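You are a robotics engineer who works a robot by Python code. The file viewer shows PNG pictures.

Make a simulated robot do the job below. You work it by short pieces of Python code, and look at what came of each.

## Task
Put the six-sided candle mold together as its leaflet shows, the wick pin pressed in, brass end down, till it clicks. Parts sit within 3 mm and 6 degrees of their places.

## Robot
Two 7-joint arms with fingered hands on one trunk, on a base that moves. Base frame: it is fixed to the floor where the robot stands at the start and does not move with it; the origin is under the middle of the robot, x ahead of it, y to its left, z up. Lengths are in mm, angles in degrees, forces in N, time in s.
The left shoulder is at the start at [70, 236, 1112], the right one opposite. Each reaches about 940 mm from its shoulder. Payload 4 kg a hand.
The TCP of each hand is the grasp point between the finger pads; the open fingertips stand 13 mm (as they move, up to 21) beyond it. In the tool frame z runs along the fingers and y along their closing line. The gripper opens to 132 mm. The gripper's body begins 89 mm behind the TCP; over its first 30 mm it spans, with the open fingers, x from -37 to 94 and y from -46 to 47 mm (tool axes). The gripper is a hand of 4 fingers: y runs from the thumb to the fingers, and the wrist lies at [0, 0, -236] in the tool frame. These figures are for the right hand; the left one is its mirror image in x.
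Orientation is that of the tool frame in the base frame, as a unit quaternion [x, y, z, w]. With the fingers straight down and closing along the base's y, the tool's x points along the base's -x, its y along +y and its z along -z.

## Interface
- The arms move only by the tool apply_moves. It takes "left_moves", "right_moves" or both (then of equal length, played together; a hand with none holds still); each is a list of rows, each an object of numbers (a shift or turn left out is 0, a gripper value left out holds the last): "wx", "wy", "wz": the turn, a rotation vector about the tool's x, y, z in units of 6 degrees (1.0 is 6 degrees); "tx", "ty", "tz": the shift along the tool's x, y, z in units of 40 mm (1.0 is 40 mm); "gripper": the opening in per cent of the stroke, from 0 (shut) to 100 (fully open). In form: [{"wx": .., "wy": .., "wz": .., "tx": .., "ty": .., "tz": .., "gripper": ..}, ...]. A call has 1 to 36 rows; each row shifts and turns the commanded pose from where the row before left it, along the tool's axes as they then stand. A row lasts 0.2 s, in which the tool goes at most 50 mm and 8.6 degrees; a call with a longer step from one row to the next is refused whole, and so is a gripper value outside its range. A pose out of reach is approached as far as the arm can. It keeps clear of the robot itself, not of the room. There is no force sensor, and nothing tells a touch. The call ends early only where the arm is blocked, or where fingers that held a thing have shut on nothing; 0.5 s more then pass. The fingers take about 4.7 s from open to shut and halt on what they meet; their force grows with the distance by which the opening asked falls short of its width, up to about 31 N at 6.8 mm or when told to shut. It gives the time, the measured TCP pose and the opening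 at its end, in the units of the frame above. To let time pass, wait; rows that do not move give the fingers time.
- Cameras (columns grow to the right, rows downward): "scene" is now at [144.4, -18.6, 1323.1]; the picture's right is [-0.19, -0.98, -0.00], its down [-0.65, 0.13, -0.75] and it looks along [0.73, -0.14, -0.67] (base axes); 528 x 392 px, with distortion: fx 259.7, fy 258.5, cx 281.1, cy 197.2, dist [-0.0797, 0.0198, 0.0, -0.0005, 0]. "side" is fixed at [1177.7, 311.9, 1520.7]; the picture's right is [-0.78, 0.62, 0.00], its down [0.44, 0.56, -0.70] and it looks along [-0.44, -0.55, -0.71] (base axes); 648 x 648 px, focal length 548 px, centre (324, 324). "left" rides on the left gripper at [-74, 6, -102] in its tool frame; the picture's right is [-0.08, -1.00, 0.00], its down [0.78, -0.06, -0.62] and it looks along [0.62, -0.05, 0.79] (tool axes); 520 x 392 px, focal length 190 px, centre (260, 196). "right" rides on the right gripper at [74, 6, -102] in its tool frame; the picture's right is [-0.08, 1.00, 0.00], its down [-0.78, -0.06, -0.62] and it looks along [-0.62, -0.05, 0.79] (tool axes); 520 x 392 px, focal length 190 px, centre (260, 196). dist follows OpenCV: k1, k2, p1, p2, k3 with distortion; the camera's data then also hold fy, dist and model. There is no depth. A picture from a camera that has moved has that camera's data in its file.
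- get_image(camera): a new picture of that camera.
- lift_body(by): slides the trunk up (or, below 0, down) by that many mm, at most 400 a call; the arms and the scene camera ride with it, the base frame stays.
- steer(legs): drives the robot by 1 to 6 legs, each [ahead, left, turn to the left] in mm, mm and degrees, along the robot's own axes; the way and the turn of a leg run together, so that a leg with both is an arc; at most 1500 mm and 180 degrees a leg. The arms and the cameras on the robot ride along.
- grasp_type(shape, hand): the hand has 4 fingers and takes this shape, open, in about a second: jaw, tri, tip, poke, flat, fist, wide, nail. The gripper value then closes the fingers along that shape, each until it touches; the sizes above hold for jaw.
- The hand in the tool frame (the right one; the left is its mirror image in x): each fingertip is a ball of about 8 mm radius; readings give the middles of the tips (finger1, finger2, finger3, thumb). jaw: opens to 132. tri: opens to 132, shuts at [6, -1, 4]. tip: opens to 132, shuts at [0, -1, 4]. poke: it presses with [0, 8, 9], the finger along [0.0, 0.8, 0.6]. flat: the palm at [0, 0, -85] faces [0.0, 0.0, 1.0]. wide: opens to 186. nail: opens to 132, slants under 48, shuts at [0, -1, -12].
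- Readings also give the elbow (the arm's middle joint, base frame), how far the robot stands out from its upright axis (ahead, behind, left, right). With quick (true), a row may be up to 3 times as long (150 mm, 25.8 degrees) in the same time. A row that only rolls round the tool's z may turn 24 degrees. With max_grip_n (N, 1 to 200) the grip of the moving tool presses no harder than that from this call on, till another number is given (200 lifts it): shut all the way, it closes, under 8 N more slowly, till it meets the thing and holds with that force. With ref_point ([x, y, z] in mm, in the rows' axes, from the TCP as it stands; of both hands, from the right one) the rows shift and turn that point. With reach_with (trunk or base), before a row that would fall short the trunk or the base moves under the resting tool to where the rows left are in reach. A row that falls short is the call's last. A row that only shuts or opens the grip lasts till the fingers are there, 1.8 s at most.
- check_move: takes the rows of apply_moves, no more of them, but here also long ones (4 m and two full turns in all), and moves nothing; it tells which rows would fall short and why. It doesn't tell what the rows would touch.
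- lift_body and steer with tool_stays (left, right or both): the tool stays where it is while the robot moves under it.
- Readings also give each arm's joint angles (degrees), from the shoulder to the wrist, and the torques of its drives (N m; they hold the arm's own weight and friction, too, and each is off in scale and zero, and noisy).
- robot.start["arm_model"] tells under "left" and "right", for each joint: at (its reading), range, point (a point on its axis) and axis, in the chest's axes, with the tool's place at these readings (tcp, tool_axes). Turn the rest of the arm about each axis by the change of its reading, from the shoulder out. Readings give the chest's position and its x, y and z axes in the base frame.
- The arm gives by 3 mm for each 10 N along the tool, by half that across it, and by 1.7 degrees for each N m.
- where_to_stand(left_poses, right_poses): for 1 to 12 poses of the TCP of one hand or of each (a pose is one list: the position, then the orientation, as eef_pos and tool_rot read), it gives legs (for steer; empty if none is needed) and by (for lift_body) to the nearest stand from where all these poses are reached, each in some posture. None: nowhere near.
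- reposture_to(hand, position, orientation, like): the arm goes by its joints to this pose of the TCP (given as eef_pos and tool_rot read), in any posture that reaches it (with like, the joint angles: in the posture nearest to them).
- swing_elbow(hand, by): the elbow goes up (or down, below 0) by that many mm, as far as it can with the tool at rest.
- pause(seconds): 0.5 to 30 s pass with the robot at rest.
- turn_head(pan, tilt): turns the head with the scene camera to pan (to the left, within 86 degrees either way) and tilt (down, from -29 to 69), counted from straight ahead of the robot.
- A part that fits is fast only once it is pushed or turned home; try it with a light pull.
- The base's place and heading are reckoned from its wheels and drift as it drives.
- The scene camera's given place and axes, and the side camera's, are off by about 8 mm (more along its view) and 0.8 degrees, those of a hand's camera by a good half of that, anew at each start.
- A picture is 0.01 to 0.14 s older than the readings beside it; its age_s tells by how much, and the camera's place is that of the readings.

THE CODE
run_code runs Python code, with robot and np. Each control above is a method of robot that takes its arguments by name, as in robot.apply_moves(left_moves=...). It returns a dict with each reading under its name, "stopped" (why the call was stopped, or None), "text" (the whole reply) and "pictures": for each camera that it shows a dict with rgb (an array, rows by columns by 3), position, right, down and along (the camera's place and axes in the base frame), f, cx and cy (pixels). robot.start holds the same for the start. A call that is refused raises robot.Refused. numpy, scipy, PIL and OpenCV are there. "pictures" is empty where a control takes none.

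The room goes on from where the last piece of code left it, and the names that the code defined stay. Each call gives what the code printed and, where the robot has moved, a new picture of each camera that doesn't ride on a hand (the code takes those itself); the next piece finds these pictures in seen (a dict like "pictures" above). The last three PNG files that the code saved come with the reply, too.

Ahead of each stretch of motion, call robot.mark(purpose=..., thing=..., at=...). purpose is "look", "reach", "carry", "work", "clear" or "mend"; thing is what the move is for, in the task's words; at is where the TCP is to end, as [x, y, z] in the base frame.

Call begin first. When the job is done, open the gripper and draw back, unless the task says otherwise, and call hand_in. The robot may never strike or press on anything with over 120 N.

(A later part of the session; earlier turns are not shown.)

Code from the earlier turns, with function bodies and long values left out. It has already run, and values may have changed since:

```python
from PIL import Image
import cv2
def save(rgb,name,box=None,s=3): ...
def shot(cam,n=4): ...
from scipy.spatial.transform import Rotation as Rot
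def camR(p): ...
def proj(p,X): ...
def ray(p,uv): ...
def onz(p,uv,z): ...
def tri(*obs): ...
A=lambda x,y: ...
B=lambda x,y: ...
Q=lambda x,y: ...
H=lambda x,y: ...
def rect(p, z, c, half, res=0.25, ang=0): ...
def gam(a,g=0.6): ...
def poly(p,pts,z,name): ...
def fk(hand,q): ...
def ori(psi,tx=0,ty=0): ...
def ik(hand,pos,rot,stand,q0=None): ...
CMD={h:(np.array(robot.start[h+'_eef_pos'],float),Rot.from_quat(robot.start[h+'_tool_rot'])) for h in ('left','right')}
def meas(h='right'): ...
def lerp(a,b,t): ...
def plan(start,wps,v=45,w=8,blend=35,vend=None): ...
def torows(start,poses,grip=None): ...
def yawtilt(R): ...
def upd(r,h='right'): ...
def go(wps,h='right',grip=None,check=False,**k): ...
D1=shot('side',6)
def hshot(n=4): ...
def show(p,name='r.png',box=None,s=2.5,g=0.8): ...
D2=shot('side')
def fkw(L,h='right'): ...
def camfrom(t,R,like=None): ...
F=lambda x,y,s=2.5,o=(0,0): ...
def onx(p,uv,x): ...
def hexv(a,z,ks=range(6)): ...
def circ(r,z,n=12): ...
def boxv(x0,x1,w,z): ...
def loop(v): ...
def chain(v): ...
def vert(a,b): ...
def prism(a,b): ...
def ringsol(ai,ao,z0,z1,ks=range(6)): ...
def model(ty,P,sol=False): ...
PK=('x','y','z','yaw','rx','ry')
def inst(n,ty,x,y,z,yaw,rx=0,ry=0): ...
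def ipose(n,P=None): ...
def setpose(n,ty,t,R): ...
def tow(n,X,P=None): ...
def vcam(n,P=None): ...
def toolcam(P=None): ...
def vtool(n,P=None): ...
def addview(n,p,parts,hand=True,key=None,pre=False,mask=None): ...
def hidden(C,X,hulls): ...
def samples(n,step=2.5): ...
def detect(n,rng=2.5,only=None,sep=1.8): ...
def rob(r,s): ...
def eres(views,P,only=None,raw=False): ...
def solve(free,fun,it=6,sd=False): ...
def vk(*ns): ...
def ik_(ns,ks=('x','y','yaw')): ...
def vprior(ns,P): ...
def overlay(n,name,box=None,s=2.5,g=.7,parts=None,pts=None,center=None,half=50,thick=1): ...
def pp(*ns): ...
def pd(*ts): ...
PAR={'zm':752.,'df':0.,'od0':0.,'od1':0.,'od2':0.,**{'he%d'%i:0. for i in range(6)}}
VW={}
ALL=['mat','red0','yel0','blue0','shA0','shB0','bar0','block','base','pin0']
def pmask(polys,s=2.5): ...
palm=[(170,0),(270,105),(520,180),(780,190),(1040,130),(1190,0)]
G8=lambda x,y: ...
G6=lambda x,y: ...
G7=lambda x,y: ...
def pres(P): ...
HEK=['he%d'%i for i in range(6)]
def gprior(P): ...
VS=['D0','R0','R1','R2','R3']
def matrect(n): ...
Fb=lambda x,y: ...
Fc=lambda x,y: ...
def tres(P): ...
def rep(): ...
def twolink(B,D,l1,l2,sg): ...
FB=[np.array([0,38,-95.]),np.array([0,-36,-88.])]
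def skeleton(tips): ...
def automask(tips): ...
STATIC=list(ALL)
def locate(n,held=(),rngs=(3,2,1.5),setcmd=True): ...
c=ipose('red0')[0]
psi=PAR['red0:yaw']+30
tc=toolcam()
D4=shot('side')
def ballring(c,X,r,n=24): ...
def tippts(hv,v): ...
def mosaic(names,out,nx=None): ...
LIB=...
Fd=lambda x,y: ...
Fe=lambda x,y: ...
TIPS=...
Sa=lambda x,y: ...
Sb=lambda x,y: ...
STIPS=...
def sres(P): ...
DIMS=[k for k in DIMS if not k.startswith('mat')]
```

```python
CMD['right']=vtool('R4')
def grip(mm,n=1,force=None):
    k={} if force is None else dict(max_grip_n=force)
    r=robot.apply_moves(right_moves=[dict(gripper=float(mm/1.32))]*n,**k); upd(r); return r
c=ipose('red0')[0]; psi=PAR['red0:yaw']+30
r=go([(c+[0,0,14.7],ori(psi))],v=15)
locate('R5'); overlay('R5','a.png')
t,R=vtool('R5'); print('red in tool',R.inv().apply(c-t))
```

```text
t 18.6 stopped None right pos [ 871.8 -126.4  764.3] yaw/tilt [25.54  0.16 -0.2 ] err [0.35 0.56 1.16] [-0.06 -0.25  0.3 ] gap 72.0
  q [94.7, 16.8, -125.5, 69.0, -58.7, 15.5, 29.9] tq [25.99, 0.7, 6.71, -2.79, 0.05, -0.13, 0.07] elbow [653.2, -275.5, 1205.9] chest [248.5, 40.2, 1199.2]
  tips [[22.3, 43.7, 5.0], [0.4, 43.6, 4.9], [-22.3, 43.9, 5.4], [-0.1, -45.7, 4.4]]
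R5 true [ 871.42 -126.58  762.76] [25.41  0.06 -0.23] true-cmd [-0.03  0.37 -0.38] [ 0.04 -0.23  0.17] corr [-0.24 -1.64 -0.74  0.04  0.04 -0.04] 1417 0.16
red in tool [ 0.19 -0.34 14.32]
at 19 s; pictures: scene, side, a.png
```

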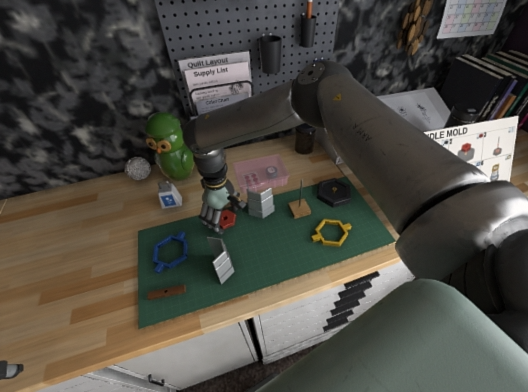

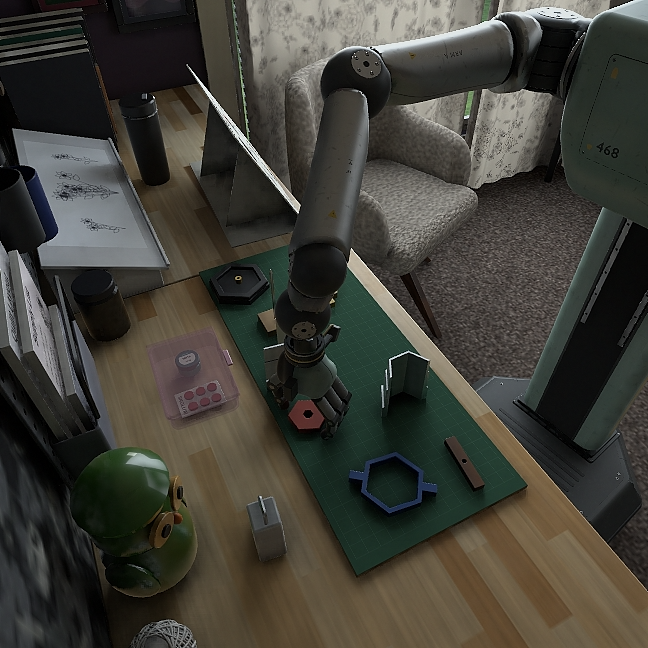

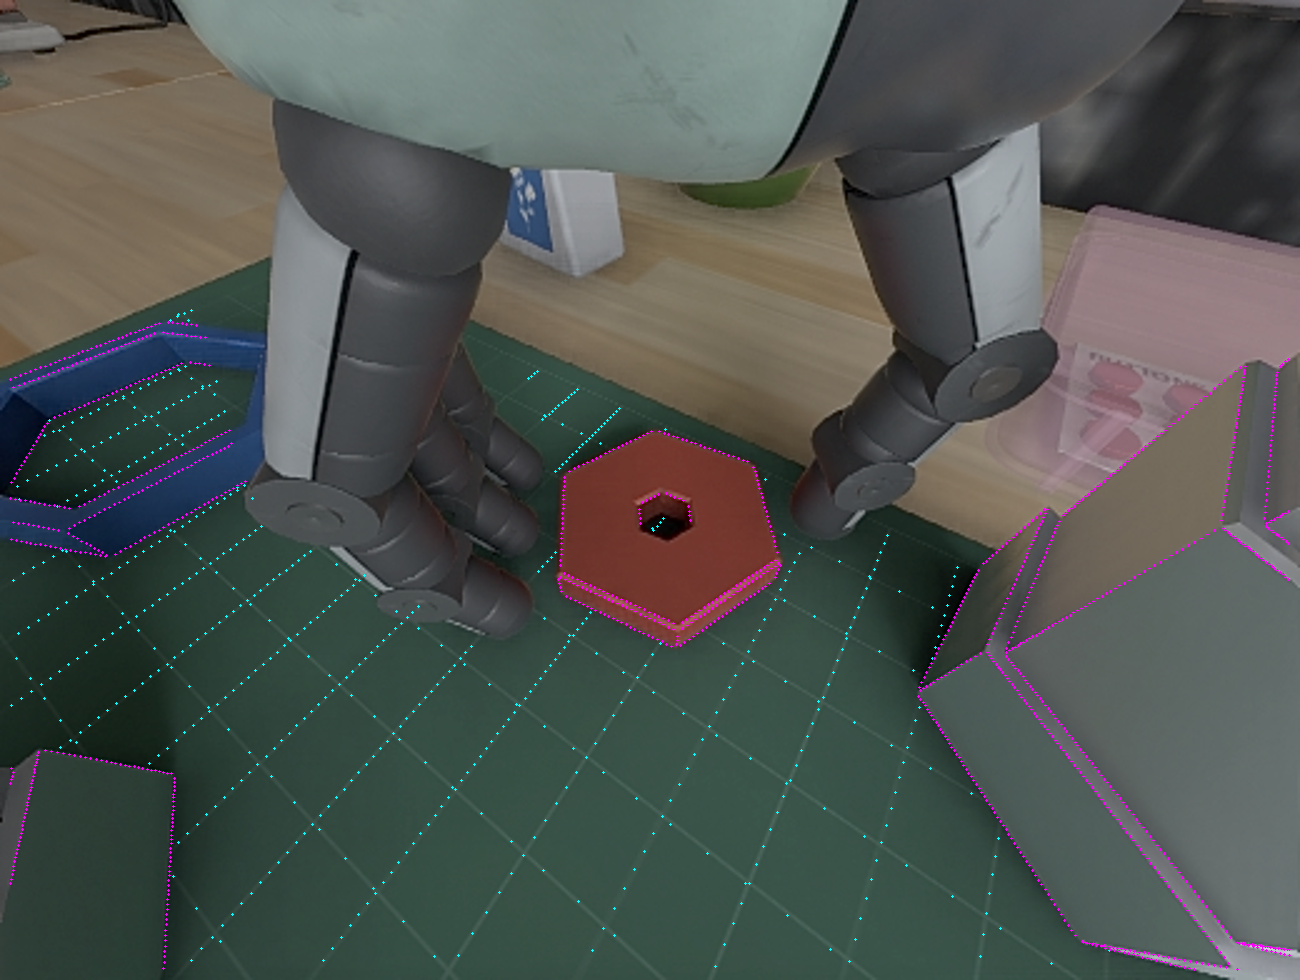

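```python
r=grip(0,1,10)
STATIC.remove('red0')
HELD={}
def fitheld(n,name,ty,init=None,rngs=(4,3,2,1.5),side=False,free=PK,prior=(3,3,3,3,3,3),setcmd=True):
    # init: world pose, or None to use the last pose in the tool
    if init is None: t,R=CMD['right']; setpose(name,ty,t+R.apply(HELD['t']),R*HELD['R'])
    else: setpose(name,ty,*init)
    t,R=locate(n,[name],setcmd=setcmd)
    if init is None: setpose(name,ty,t+R.apply(HELD['t']),R*HELD['R'])
    vs=[n]; addview('D'+n,shot('side'),STATIC+[name],hand=False,key='D',mask=sidemask(n))
    if side: vs.append('D'+n)
    refit(vs,name,rngs,free,prior)
def refit(vs,name,rngs=(4,3,2,1.5),free=PK,prior=(3,3,3,3,3,3)):
    ks=ik_([name],free); x0=np.array([PAR[k] for k in ks]); t,R=vtool(vs[0])
    for rng in rngs:
        for v in vs: detect(v,rng,only=[name])
        sd=solve(ks,lambda P:np.r_[eres(vs,P,only=[name]),(np.array([P[k] for k in ks])-x0)/np.array(prior[:len(ks)])],8,sd=True)
    pt,pR=ipose(name); HELD['t']=R.inv().apply(pt-t); HELD['R']=R.inv()*pR; e=eres(vs,PAR,only=[name],raw=True)
    pp(name); print('  sd',np.array(list(sd.values())),len(e),np.median(np.abs(e)).round(2),'in tool',HELD['t'],'axis',HELD['R'].apply([0,0,1]).round(3)*57.3)
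def sidemask(n):
    m=np.zeros((648,648),np.uint8); c=vcam('D0'); t,R=vtool(n); u=Rot.random(60,random_state=1).apply([0,0,1.])
    S=list(skeleton(VW[n]['p']['tips']))+[np.array([0,0,z,52.]) for z in range(-115,-330,-25)]+[np.array([80,0,-110,25.]),np.array([55,0,-140,20.])]
    for s in S: cv2.fillConvexPoly(m,cv2.convexHull(np.int32(proj(c,R.apply(s[:3]+u*s[3])+t))),1)
    return cv2.dilate(m,np.ones((3,3),np.uint8))
fitheld('R6','red6','red',ipose('red0'),setcmd=False); overlay('R6','a.png',(140,130,400,290),5)
```

```text
t 20.4 stopped None right pos [ 871.8 -126.5  764.5] yaw/tilt [25.54  0.16 -0.2 ] err [0.38 0.08 1.74] [-0.11 -0.02  0.13] gap 51.8
  q [94.7, 16.9, -125.5, 69.0, -58.7, 15.5, 29.9] tq [26.09, 0.5, 6.78, -3.09, -0.01, -0.06, 0.01] elbow [653.2, -275.5, 1205.9] chest [248.4, 40.1, 1199.2]
  tips [[23.4, 31.6, 5.4], [0.2, 35.5, 5.3], [-23.2, 32.3, 4.7], [-0.1, -35.9, 3.8]]
R6 true [ 871.39 -126.61  762.9 ] [25.41  0.08 -0.26] true-cmd [-0.03 -0.02  0.14] [-0.   -0.03  0.  ] corr [-0.32 -1.56 -0.74  0.03  0.03 -0.04] 1238 0.14
red6 [ 871.84 -126.65   -0.75   -4.63    0.3    -0.52]
  sd [0.25 0.11 0.35 0.26 0.39 0.37] 149 0.07 in tool [-0.32 -0.21 15.21] axis [  0.34  -0.11 -57.3 ]
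at 20 s; pictures: scene, side, a.png
```

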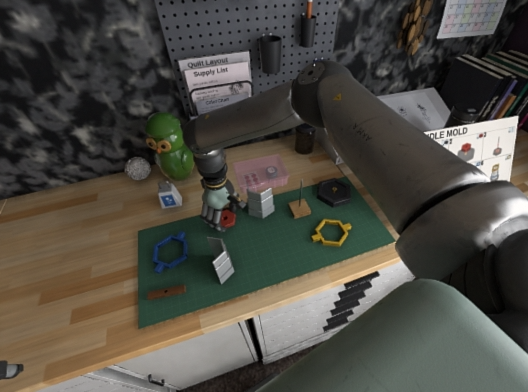

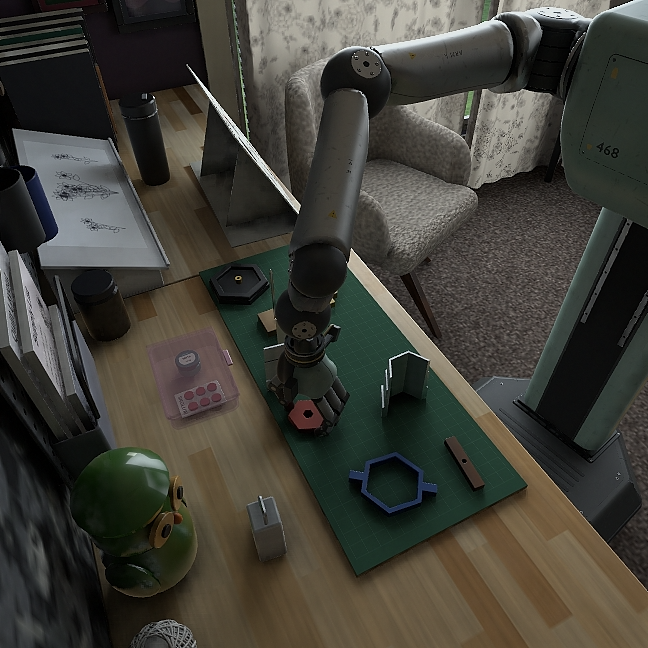

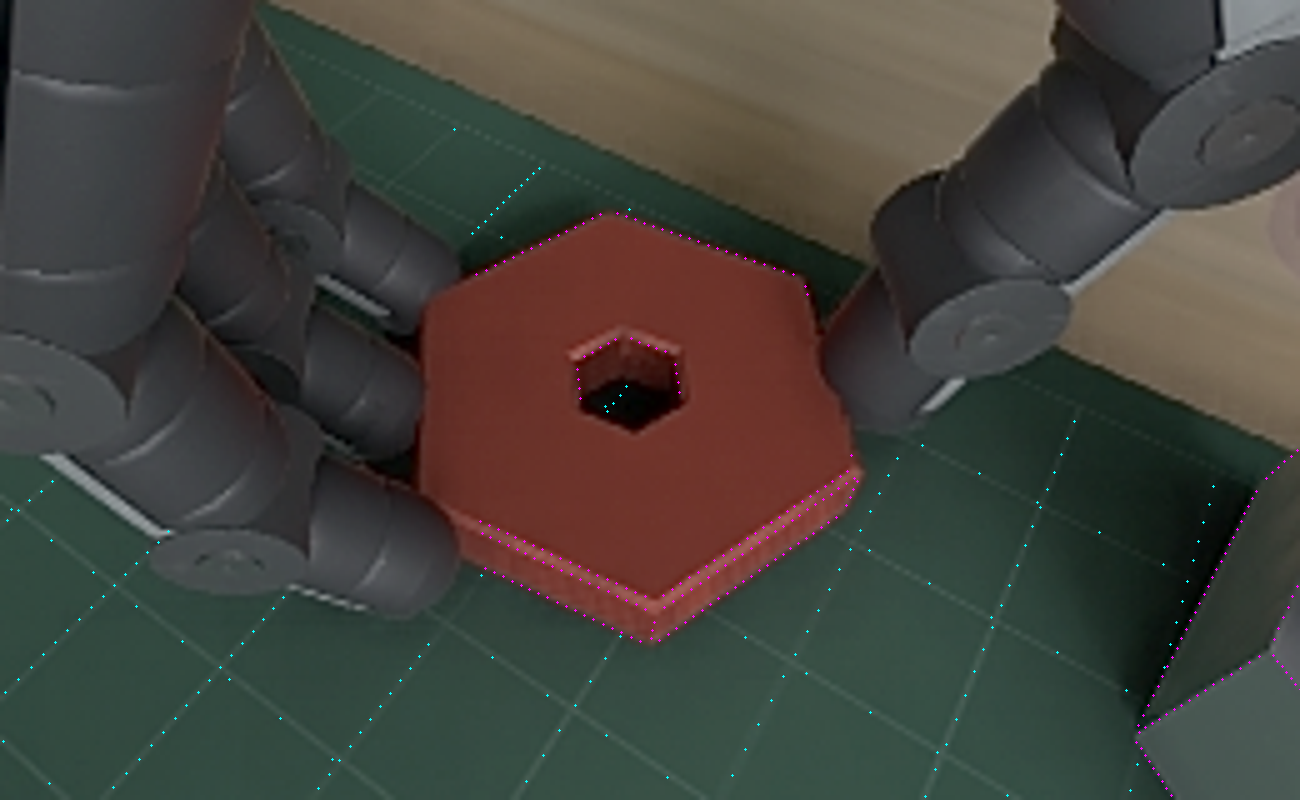

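```python
print('pin top',tri((vcam('D0'),A(403,195)),(vcam('R2'),G8(317,110)),(vcam('R0'),Q(541,129))))
print('pin foot',tri((vcam('R3'),F(1153,868)),(vcam('R2'),G8(229,500))))
bc=ipose('base')[0]
robot.mark(purpose="carry",thing="red plate of the candle mold",at=[781.9,-485.6,781.])
t,R=CMD['right']
wp=[(t+[0,0,165],R),((805,-465,930),ori(18)),((803,-474,875),ori(18))]
go(wp,check=True,blend=45)
r=go(wp,v=40,blend=45)
fitheld('R7','red7','red'); overlay('R7','a.png');overlay('R7','b.png',(170,150,350,320),6)
```

```text
pin top (array([ 785.25, -345.54,  888.84]), [array([0.1, 0.2]), array([-0.4,  0. ]), array([0.1, 0.1])])
pin foot (array([ 784.85, -344.85,  764.51]), [array([-0.3,  0.4]), array([ 0.1, -0.3])])
14 every row is in reach
right fingertips at the last pose, as now bent (base frame): [[769.0, -450.0, 871.0], [790.0, -439.0, 871.0], [813.0, -436.0, 871.0], [812.0, -508.0, 872.0]]
t 24.1 stopped None right pos [ 801.4 -474.6  878.1] yaw/tilt [17.61  0.    0.  ] err [-1.6 -0.6  3.1] [ 0.    0.   -0.39] gap 51.8
  q [114.0, 55.6, -133.6, 74.5, -70.6, 18.8, -0.4] tq [19.71, -5.61, 7.46, -3.73, 0.08, 0.01, 0.01] elbow [520.3, -468.5, 1268.1] chest [248.2, 38.8, 1200.4]
  tips [[22.7, 31.2, 5.4], [0.2, 35.5, 5.3], [-23.2, 32.3, 4.7], [-0.1, -35.9, 3.8]]
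R7 true [ 801.59 -475.46  875.34] [17.55  0.    0.15] true-cmd [-1.41 -1.46  0.34] [-0.05  0.14 -0.45] corr [ 0.9  -0.69 -0.44  0.2   0.09 -0.02] 1327 0.19
red7 [ 802.04 -475.59  111.5   -12.3     0.48    0.16]
  sd [0.25 0.11 0.35 0.3  0.42 0.38] 149 0.1 in tool [-0.43 -0.26 15.41] axis [  0.17  -0.52 -57.3 ]
at 24 s; pictures: scene, side, a.png, b.png
```

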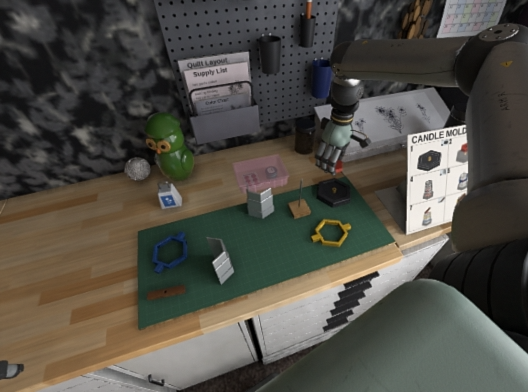

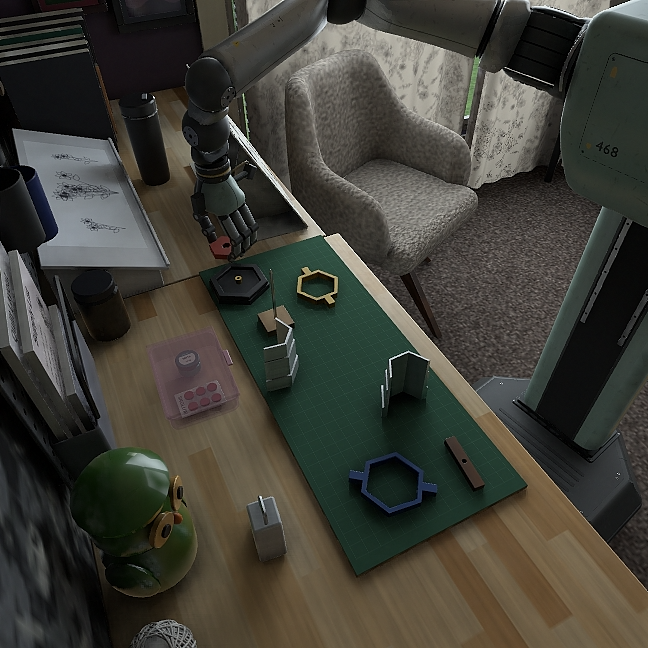

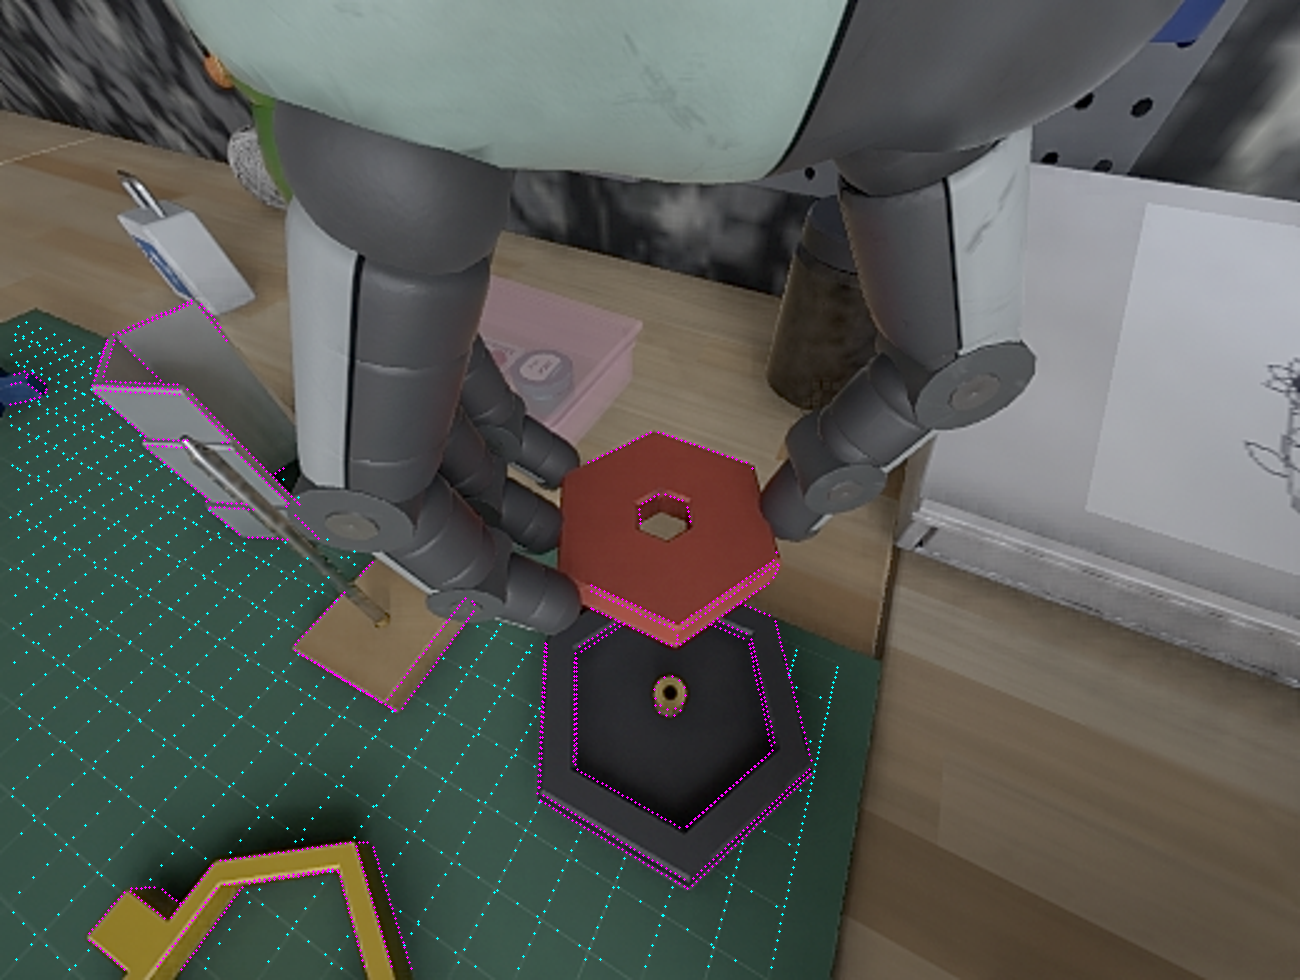

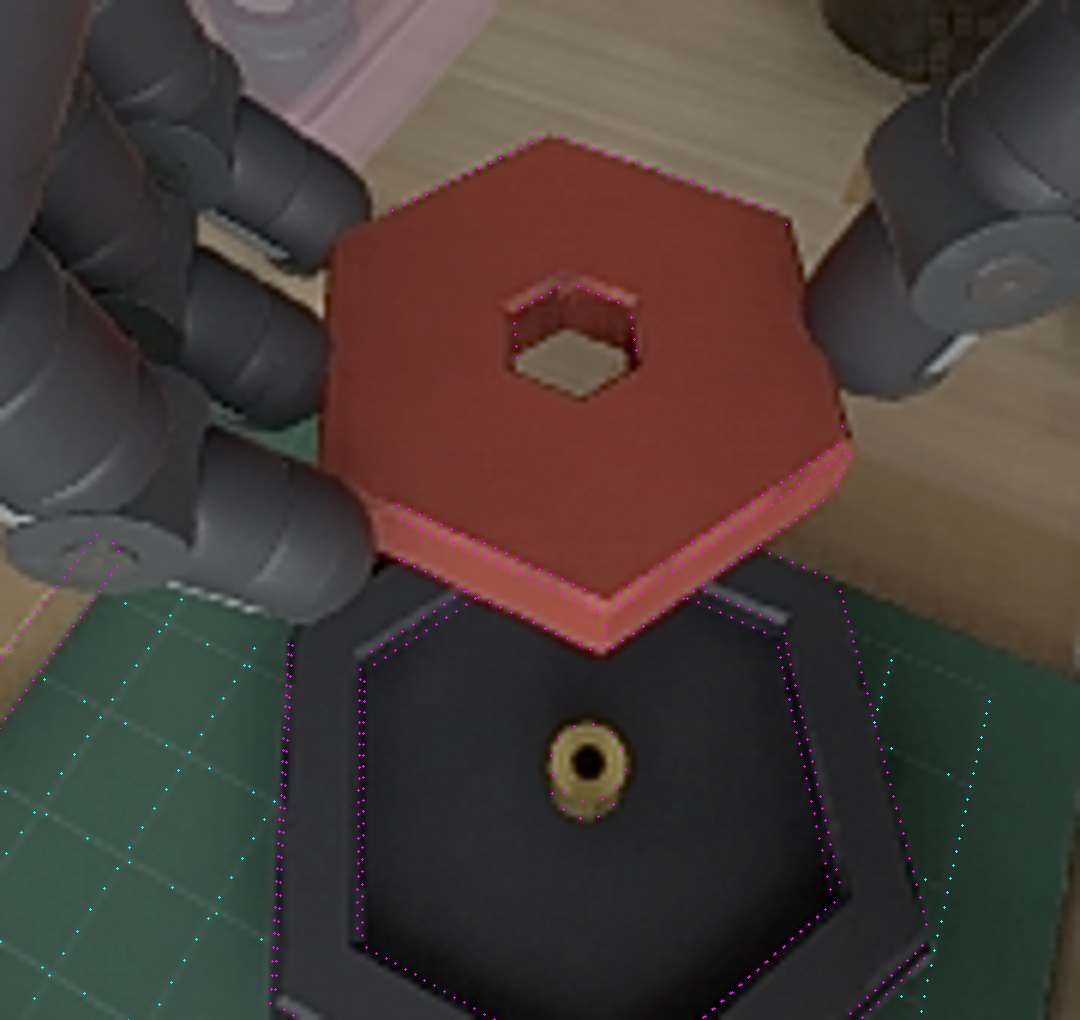

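```python
LIB=LIB.replace("E=prism(hexv(a,0),hexv(a,h))+[loop(hexv(ai,h2)),loop(hexv(ao,h2)),loop(hexv(ai,h)),loop(circ(r,h3)),loop(circ(r,h))]",
"c=P['base.c']; E=prism(hexv(a,0),hexv(a,h-c))+[loop(hexv(ai,h2-c)),loop(hexv(ai+c,h2)),loop(hexv(ao,h2-c)),loop(hexv(ao-c,h2)),loop(hexv(ai,h)),loop(circ(r,h3)),loop(circ(r,h)),loop(circ(P['base.ri'],h3,8))]")
LIB=LIB.replace("E=prism(hexv(ai,0),hexv(ai,h))[:2]","c=P[ty+'.c']; E=[loop(hexv(ai,P[ty+'.cb'])),loop(hexv(ai,h-c)),loop(hexv(ai+c,h))]")
LIB=LIB.replace("[loop(hexv(ai,h-c)),loop(hexv(a-c,h))]","[loop(hexv(ai,h-c)),loop(hexv(a-c,h)),loop(hexv(ai+c,h)),loop(hexv(ai,P['red.cb']))]").replace("if sol: return ringsol(ai,a,0,h)\n","if sol: return ringsol(ai,a,0,h-P['red.c'])\n")
LIB=LIB.replace("+ringsol(ai,ao,0,h2)","+ringsol(ai,ao,0,h2-P['base.c'])").replace("np.r_[hexv(a,0),hexv(a,h)],","np.r_[hexv(a,0),hexv(a,h-P['base.c'])],").replace("return ringsol(ai,ao,0,h)+[","return ringsol(ai,ao,0,h-P[ty+'.c'])+ringsol(ai+P[ty+'.c'],ao,0,h)+[").replace("sep=1.8","sep=1.3")
exec(LIB); PAR.update({'base.c':1.4,'base.ri':3.,'base.h2':20.,'yel.c':1.4,'blue.c':1.4,'yel.cb':0.,'blue.cb':0.,'red.cb':0.,'red.c':1.4,'blue.ai':37.7,'yel.ai':34.7})
DIMS+=['base.c','base.ri','yel.c','blue.c','yel.cb','blue.cb','red.cb','red.c']
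VW['R6']['parts'].remove('red6');VW['R6']['obs'].pop('red6')
for it,rng in enumerate([2,1.5,1.25]):
    for n in VS: detect(n,rng)
    solve(vk(*VS)+HEK+['zm','od0','od1','od2']+DIMS+ik_(ALL[:-1])+ik_(['red7'],PK),lambda P:np.r_[eres(VS,P),tres(P)/.5,sres(P)/1.,vprior(VS,P),gprior(P)],5)
PAR['pin0:x'],PAR['pin0:y']=PAR['block:x'],PAR['block:y']
rep()
t,R=vtool('R6');print('red0 in tool',R.inv().apply(ipose('red0')[0]-t))
refit(['R7'],'red7',(1.5,))
overlay('R7','b.png',(200,160,340,370),5);overlay('D0','a.png',center=ipose('base')[0]+[0,0,15],half=40)
```

```text
{'he0': 1.88, 'he1': 4.83, 'he2': -4.83, 'he3': 0.42, 'he4': 0.13, 'he5': 0.06, 'zm': 748.83, 'od0': 0.53, 'od1': 0.84, 'od2': -0.04, 'rf': 8.0, 'rt': 9.4, 'df': 0.0}
D0 [ 2.09  3.43  3.88 -0.27 -0.35  0.05]
R0 [ 0.05  0.15 -0.22 -0.05  0.09 -0.04]
R1 [-0.03 -0.12  0.04  0.03 -0.04  0.04]
R2 [ 0.25 -0.29 -0.6  -0.11 -0.07  0.08]
R3 [-0.09  1.14  0.43 -0.01 -0.13 -0.1 ]
R4 [-0.51  1.04  1.21  0.1  -0.03 -0.03]
R5 [-0.29 -1.02 -0.41  0.01  0.02 -0.03]
R6 [-0.34 -0.97 -0.41  0.02  0.01 -0.03]
R7 [ 0.97  0.05 -0.07  0.16  0.13 -0.02]
red0 [ 871.45 -126.3     0.     -4.59    0.      0.  ]
yel0 [ 658.51 -372.79    0.     79.81    0.      0.  ]
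blue0 [846.42  53.55   0.   130.81   0.     0.  ]
shA0 [ 859.16 -244.74    0.    129.61    0.      0.  ]
shB0 [ 729.56  -39.55    0.   -100.29    0.      0.  ]
bar0 [734.31  97.59   0.    71.92   0.     0.  ]
block [ 784.78 -344.61    0.    -12.08    0.      0.  ]
base [ 781.81 -484.9     0.    -12.03    0.      0.  ]
mat [ 755.3  -198.48    0.    -12.01    0.      0.  ]
pin0 [ 784.78 -344.61    2.      0.      0.      0.  ]
red6 [ 871.84 -126.65   -0.75   -4.63    0.3    -0.52]
red7 [ 801.63 -474.97  112.22  -12.3     0.3     0.76]
mat {'L': 147.29, 'w': 356.59, 'sx': 20.0, 'sy': 20.0, 'ox': -0.7, 'oy': -1.8}
sh {'ai': 29.99, 'a1': 40.12, 'a2': 37.09, 'a3': 34.17, 'h1': 29.33, 'h2': 74.64, 'h3': 104.58, 'c': 1.35}
base {'a': 55.2, 'h': 12.43, 'ai': 40.4, 'ao': 53.57, 'h2': 20.5, 'r': 6.68, 'h3': 23.99, 'c': 1.52, 'ri': 2.89}
yel {'ai': 34.65, 'ao': 42.03, 'h': 14.03, 'L': 63.17, 'w': 6.69, 'c': 1.04, 'cb': 0.97}
blue {'ai': 37.77, 'ao': 44.99, 'h': 13.9, 'L': 66.59, 'w': 6.55, 'c': 0.99, 'cb': 0.41}
red {'a': 29.41, 'h': 11.87, 'ai': 7.1, 'c': 0.95, 'cb': 0.97}
block {'L': 28.05, 'w': 28.01, 'h': 15.52}
bar {'L': 45.7, 'w': 8.96, 'h': 12.06, 'r': 3.51}
pin {'r': 2.5, 'L': 135.0}
red0 in tool [ 0.13 -0.24 14.41]
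red7 [ 801.62 -474.97  112.22  -12.3     0.3     0.76]
  sd [0.23 0.09 0.32 0.27 0.33 0.33] 205 0.1 in tool [-0.04 -0.18 14.6 ] axis [ -0.46  -0.52 -57.3 ]
at 24 s; pictures: b.png, a.png
```

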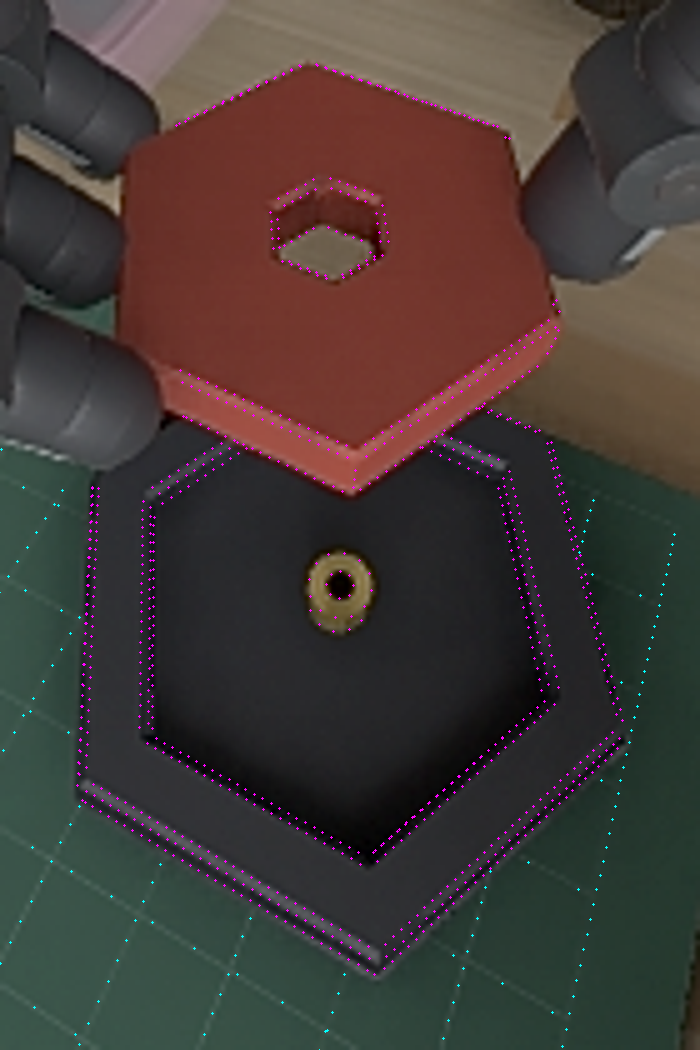

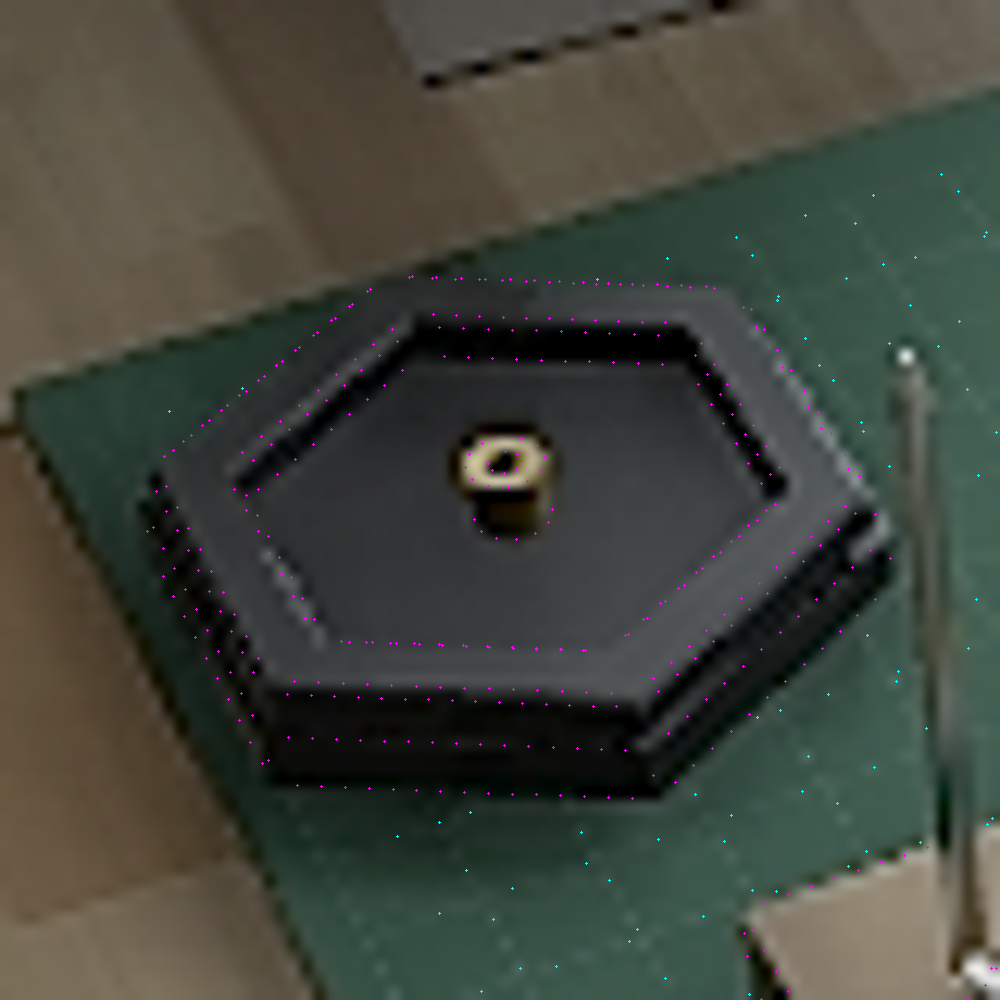

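```python
CMD['right']=vtool('R7')
def Rz(a): return Rot.from_euler('z',a,degrees=True)
def toolfor(z,yaw,dxy=(0,0)):
    # tool pose that puts the held part over the base at height z over the mat
    R=Rz(yaw)*HELD['R'].inv(); return ipose('base')[0]+[dxy[0],dxy[1],z]-R.apply(HELD['t']),R
def rel(name):
    print('  rel to base',np.r_[ipose(name)[0]-ipose('base')[0],(PAR[name+':yaw']-PAR['base:yaw']+30)%60-30,PAR[name+':rx'],PAR[name+':ry']])
BY=PAR['base:yaw']
r=go([toolfor(60,BY),toolfor(28,BY)],v=25)
fitheld('R8','red8','red',setcmd=False); rel('red8'); overlay('R8','a.png',(140,130,400,340),5)
```

```text
t 26.3 stopped None right pos [ 780.9 -483.4  793.4] yaw/tilt [17.94  0.56 -0.61] err [-0.68  1.24  1.97] [ 0.03 -0.17  0.12] gap 51.8
  q [100.0, 60.1, -125.6, 75.1, -64.3, 11.0, -1.7] tq [19.69, -1.44, 7.77, -2.24, -0.08, -0.12, 0.04] elbow [510.6, -482.1, 1219.4] chest [247.3, 37.3, 1201.5]
  tips [[22.7, 31.2, 5.4], [0.2, 35.5, 5.3], [-23.2, 32.3, 4.7], [-0.1, -35.9, 3.8]]
R8 true [ 780.93 -483.25  791.95] [17.9   0.6  -0.54] true-cmd [-0.64  1.39  0.52] [-0.02 -0.13  0.08] corr [-0.44 -0.69 -0.43 -0.03  0.04 -0.07] 1437 0.2
red8 [ 781.19 -483.54   28.61  -12.05   -0.17   -0.53]
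  sd [0.23 0.09 0.31 0.25 0.34 0.32] 203 0.08 in tool [-0.02 -0.2  14.51] axis [ -0.11  -0.29 -57.3 ]
  rel to base [-0.62  1.36 28.61 -0.02 -0.17 -0.53]
at 26 s; pictures: scene, side, a.png
```

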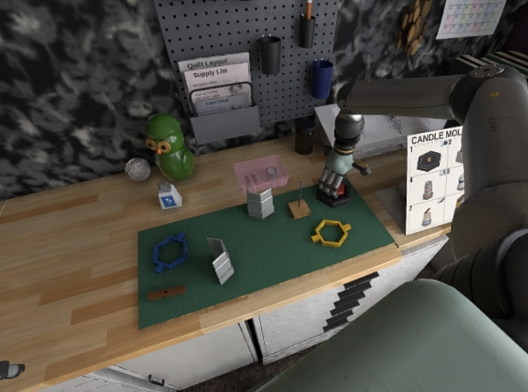

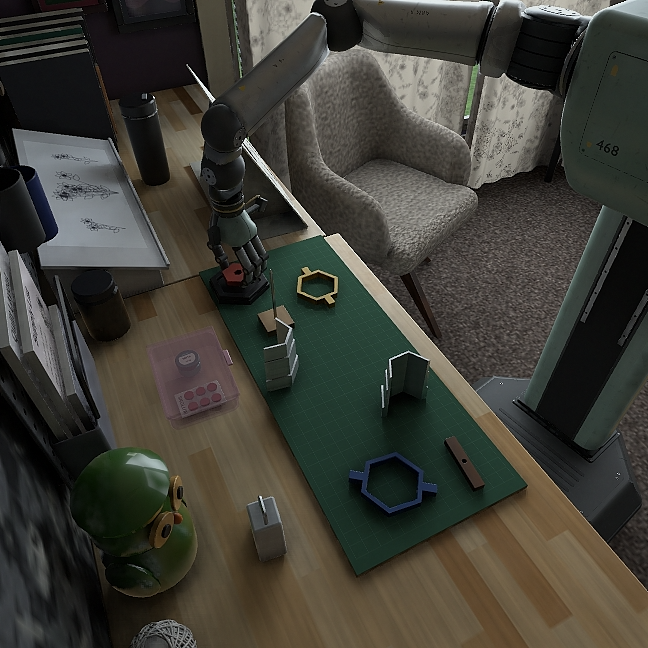

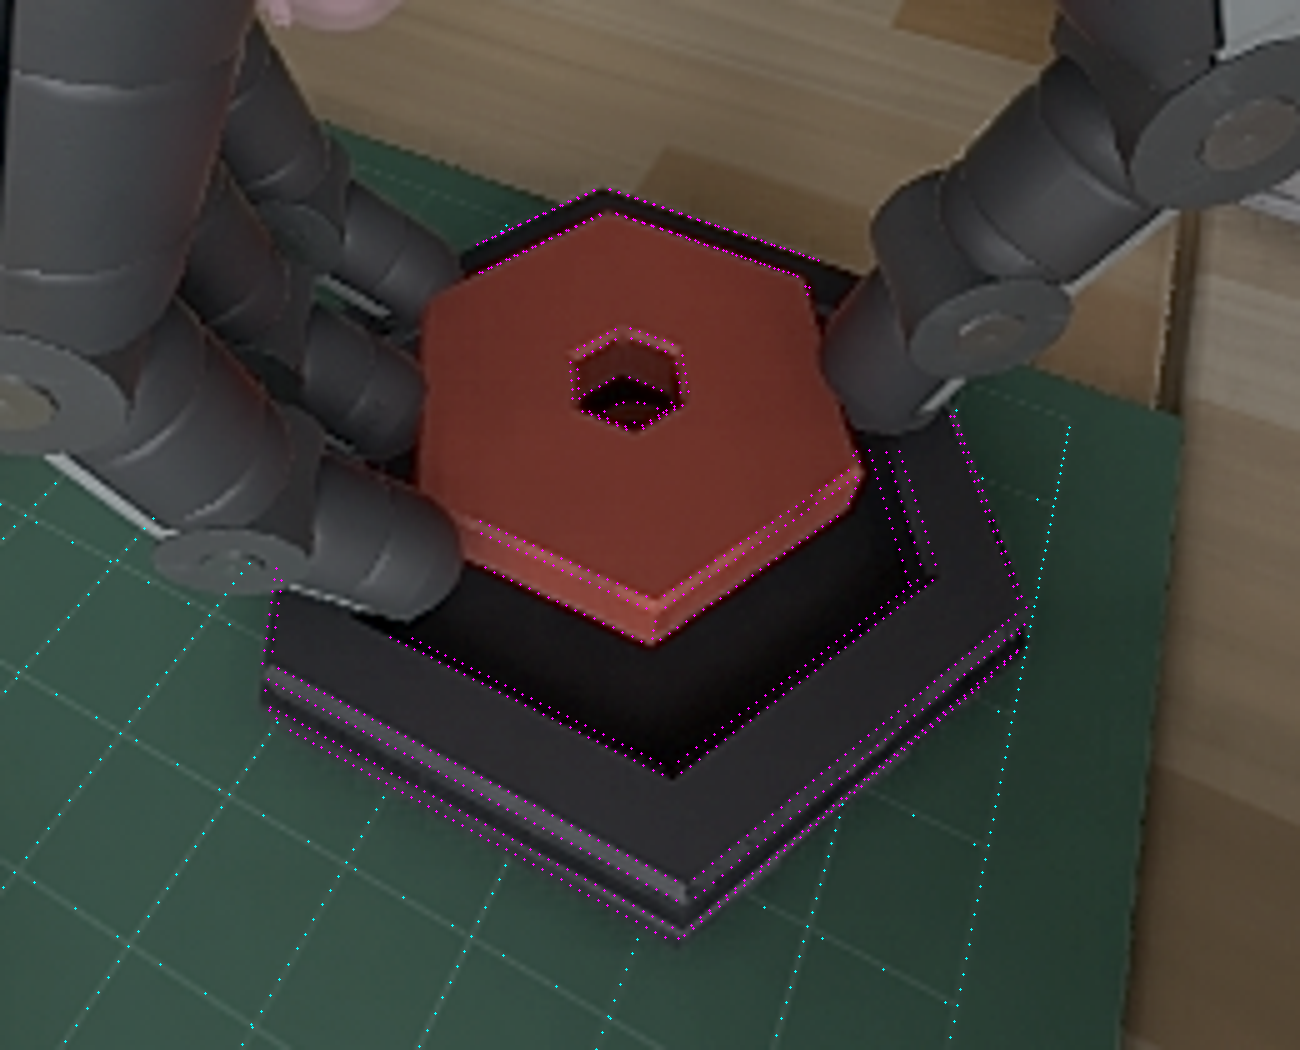

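```python
CMD['right']=vtool('R8')
r=go([toolfor(24.5,BY)],v=6)
fitheld('R9','red9','red',setcmd=False); rel('red9')
```

```text
t 27.1 stopped None right pos [ 782.3 -484.4  789.5] yaw/tilt [17.95  0.04 -0.23] err [0.61 0.26 1.66] [ 0.26 -0.05  0.02] gap 51.8
  q [99.2, 59.3, -125.7, 73.5, -64.0, 12.0, -2.3] tq [19.21, -2.01, 7.44, -2.65, 0.07, -0.12, 0.06] elbow [514.2, -482.7, 1214.3] chest [247.5, 37.3, 1201.5]
  tips [[22.7, 31.2, 5.4], [0.2, 35.5, 5.3], [-23.2, 32.3, 4.7], [-0.1, -35.9, 3.8]]
R9 true [ 782.06 -484.93  787.83] [17.89  0.16 -0.17] true-cmd [ 0.36 -0.27 -0.01] [ 0.13 -0.04 -0.04] corr [ 1.03 -0.28 -0.91 -0.06  0.   -0.05] 1462 0.19
red9 [ 782.19 -485.12   24.49  -12.04    0.21   -0.08]
  sd [0.23 0.09 0.32 0.25 0.34 0.32] 203 0.08 in tool [-0.03 -0.18 14.51] axis [ -0.06  -0.34 -57.3 ]
  rel to base [ 0.38 -0.22 24.49 -0.01  0.21 -0.08]
at 27 s; pictures: scene, side
```

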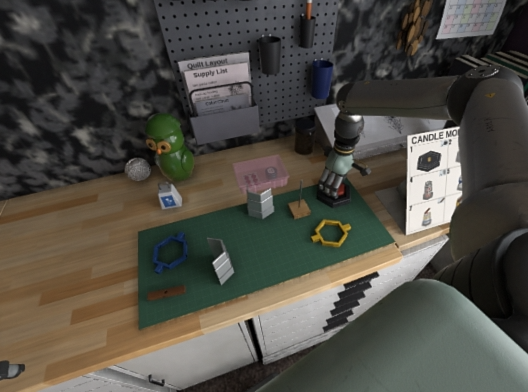

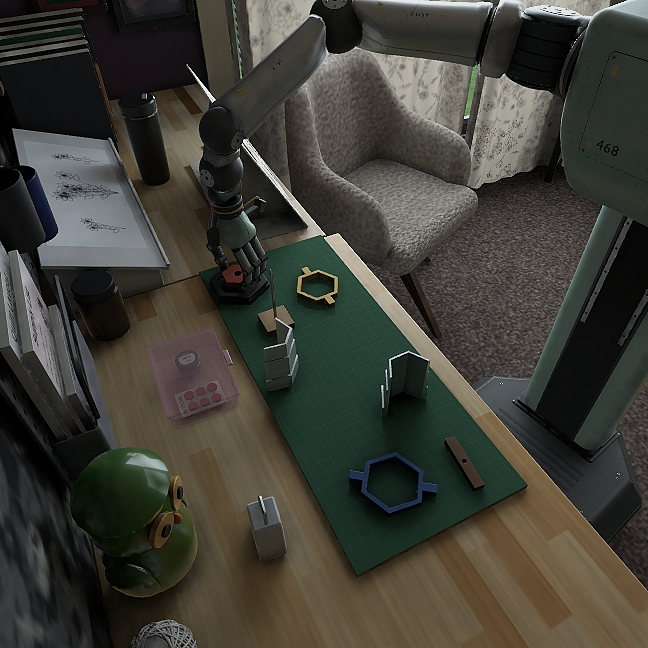

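```python
r=go([toolfor(17.3,BY,(-.2,.1))],v=5)
fitheld('R10','red10','red',setcmd=False); rel('red10'); overlay('R10','a.png',(140,130,400,340),5)
```

```text
t 28.1 stopped None right pos [ 781.4 -484.6  781.6] yaw/tilt [17.83  0.04 -0.23] err [-0.1  -0.04  0.97] [ 0.34 -0.09 -0.06] gap 51.5
  q [98.1, 58.9, -125.6, 72.9, -63.2, 12.0, -2.2] tq [19.32, -1.68, 7.33, -3.2, 0.44, -0.31, -0.03] elbow [516.4, -480.2, 1212.4] chest [247.0, 37.6, 1201.5]
  tips [[22.7, 31.2, 5.4], [0.2, 35.5, 5.3], [-23.2, 32.3, 4.7], [-0.1, -35.9, 3.8]]
R10 true [ 782.2  -484.43  780.58] [17.87  0.16 -0.12] true-cmd [ 0.7   0.13 -0.05] [ 0.19 -0.03 -0.03] corr [ 0.26  0.47  0.42  0.04  0.06 -0.05] 1481 0.17
red10 [ 782.33 -484.56   17.3   -12.16    0.11   -0.22]
  sd [0.24 0.09 0.32 0.28 0.34 0.34] 185 0.08 in tool [-0.05 -0.12 14.46] axis [  0.11  -0.23 -57.3 ]
  rel to base [ 0.51  0.34 17.3  -0.13  0.11 -0.22]
at 28 s; pictures: scene, side, a.png
```

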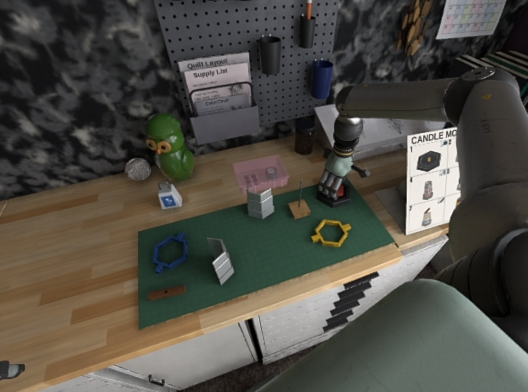

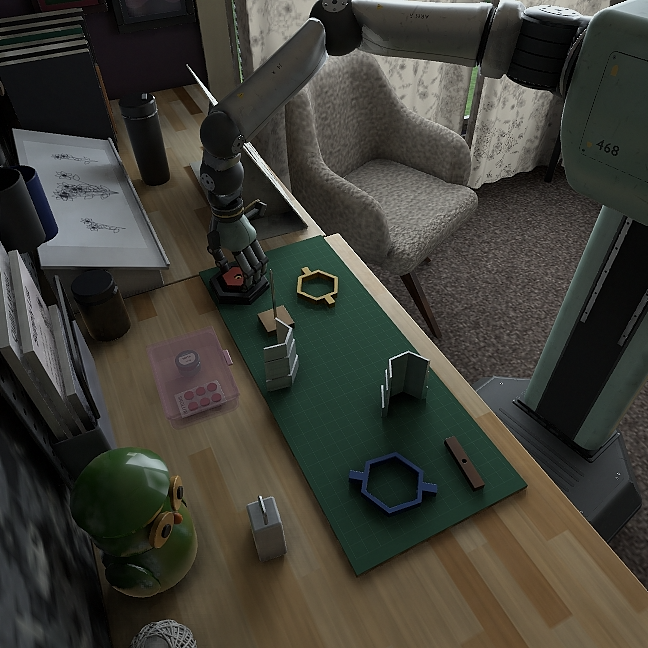

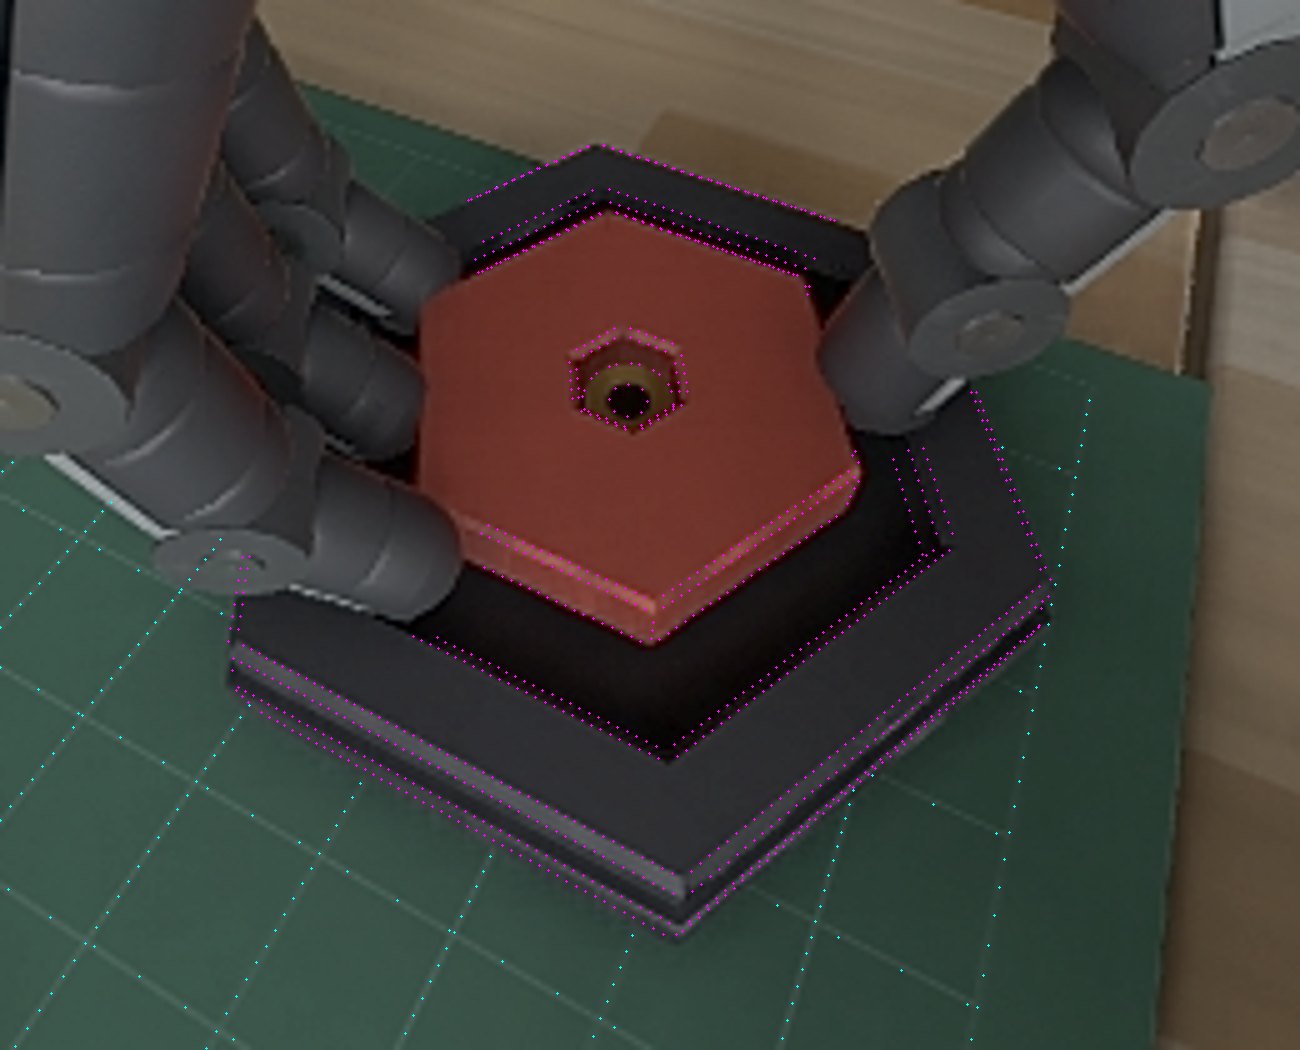

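```python
t,R=CMD['right']
robot.mark(purpose="clear",thing="red plate of the candle mold",at=[float(x) for x in t+[0,0,25]])
def rowsto(poses,grip=None,**k):
    r=robot.apply_moves(right_moves=torows(CMD['right'],poses,grip),**k); CMD['right']=poses[-1]; upd(r); return r
r=rowsto([(t+[0,0,z],R) for z in (0.3,1,1.8,2.5,4,12,22,25)],grip=64)
fitheld('R11','red','red',(ipose('base')[0]+[0,0,12],Rz(BY)),setcmd=False); rel('red'); overlay('R11','a.png',(140,130,400,340),5)
```

```text
t 31.0 stopped None right pos [ 782.  -485.5  806.6] yaw/tilt [18.06  0.15 -0.21] err [ 0.5  -0.94  0.97] [ 0.23 -0.11  0.16] gap 65.1
  q [101.2, 60.0, -124.8, 74.4, -66.6, 11.8, -2.6] tq [18.78, -2.47, 7.46, -2.77, -0.09, 0.02, -0.03] elbow [509.7, -483.3, 1223.2] chest [247.2, 37.4, 1201.5]
  tips [[22.8, 40.5, 5.4], [-0.2, 40.1, 4.9], [-22.7, 40.2, 5.5], [0.2, -41.9, 2.8]]
R11 true [ 783.25 -484.8   806.47] [18.05  0.1   0.08] true-cmd [ 1.75 -0.23  0.84] [0.19 0.18 0.15] corr [ 1.03 -0.31  0.46 -0.19  0.27  0.15] 1638 0.25
red [ 781.83 -484.85   12.72  -10.74    2.75   -0.46]
  sd [0.37 0.17 0.63 0.35 0.64 0.61] 148 0.11 in tool [ 1.3   0.46 44.92] axis [  1.38  -2.58 -57.24]
  rel to base [ 0.02  0.05 12.72  1.29  2.75 -0.46]
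at 31 s; pictures: scene, side, a.png
```

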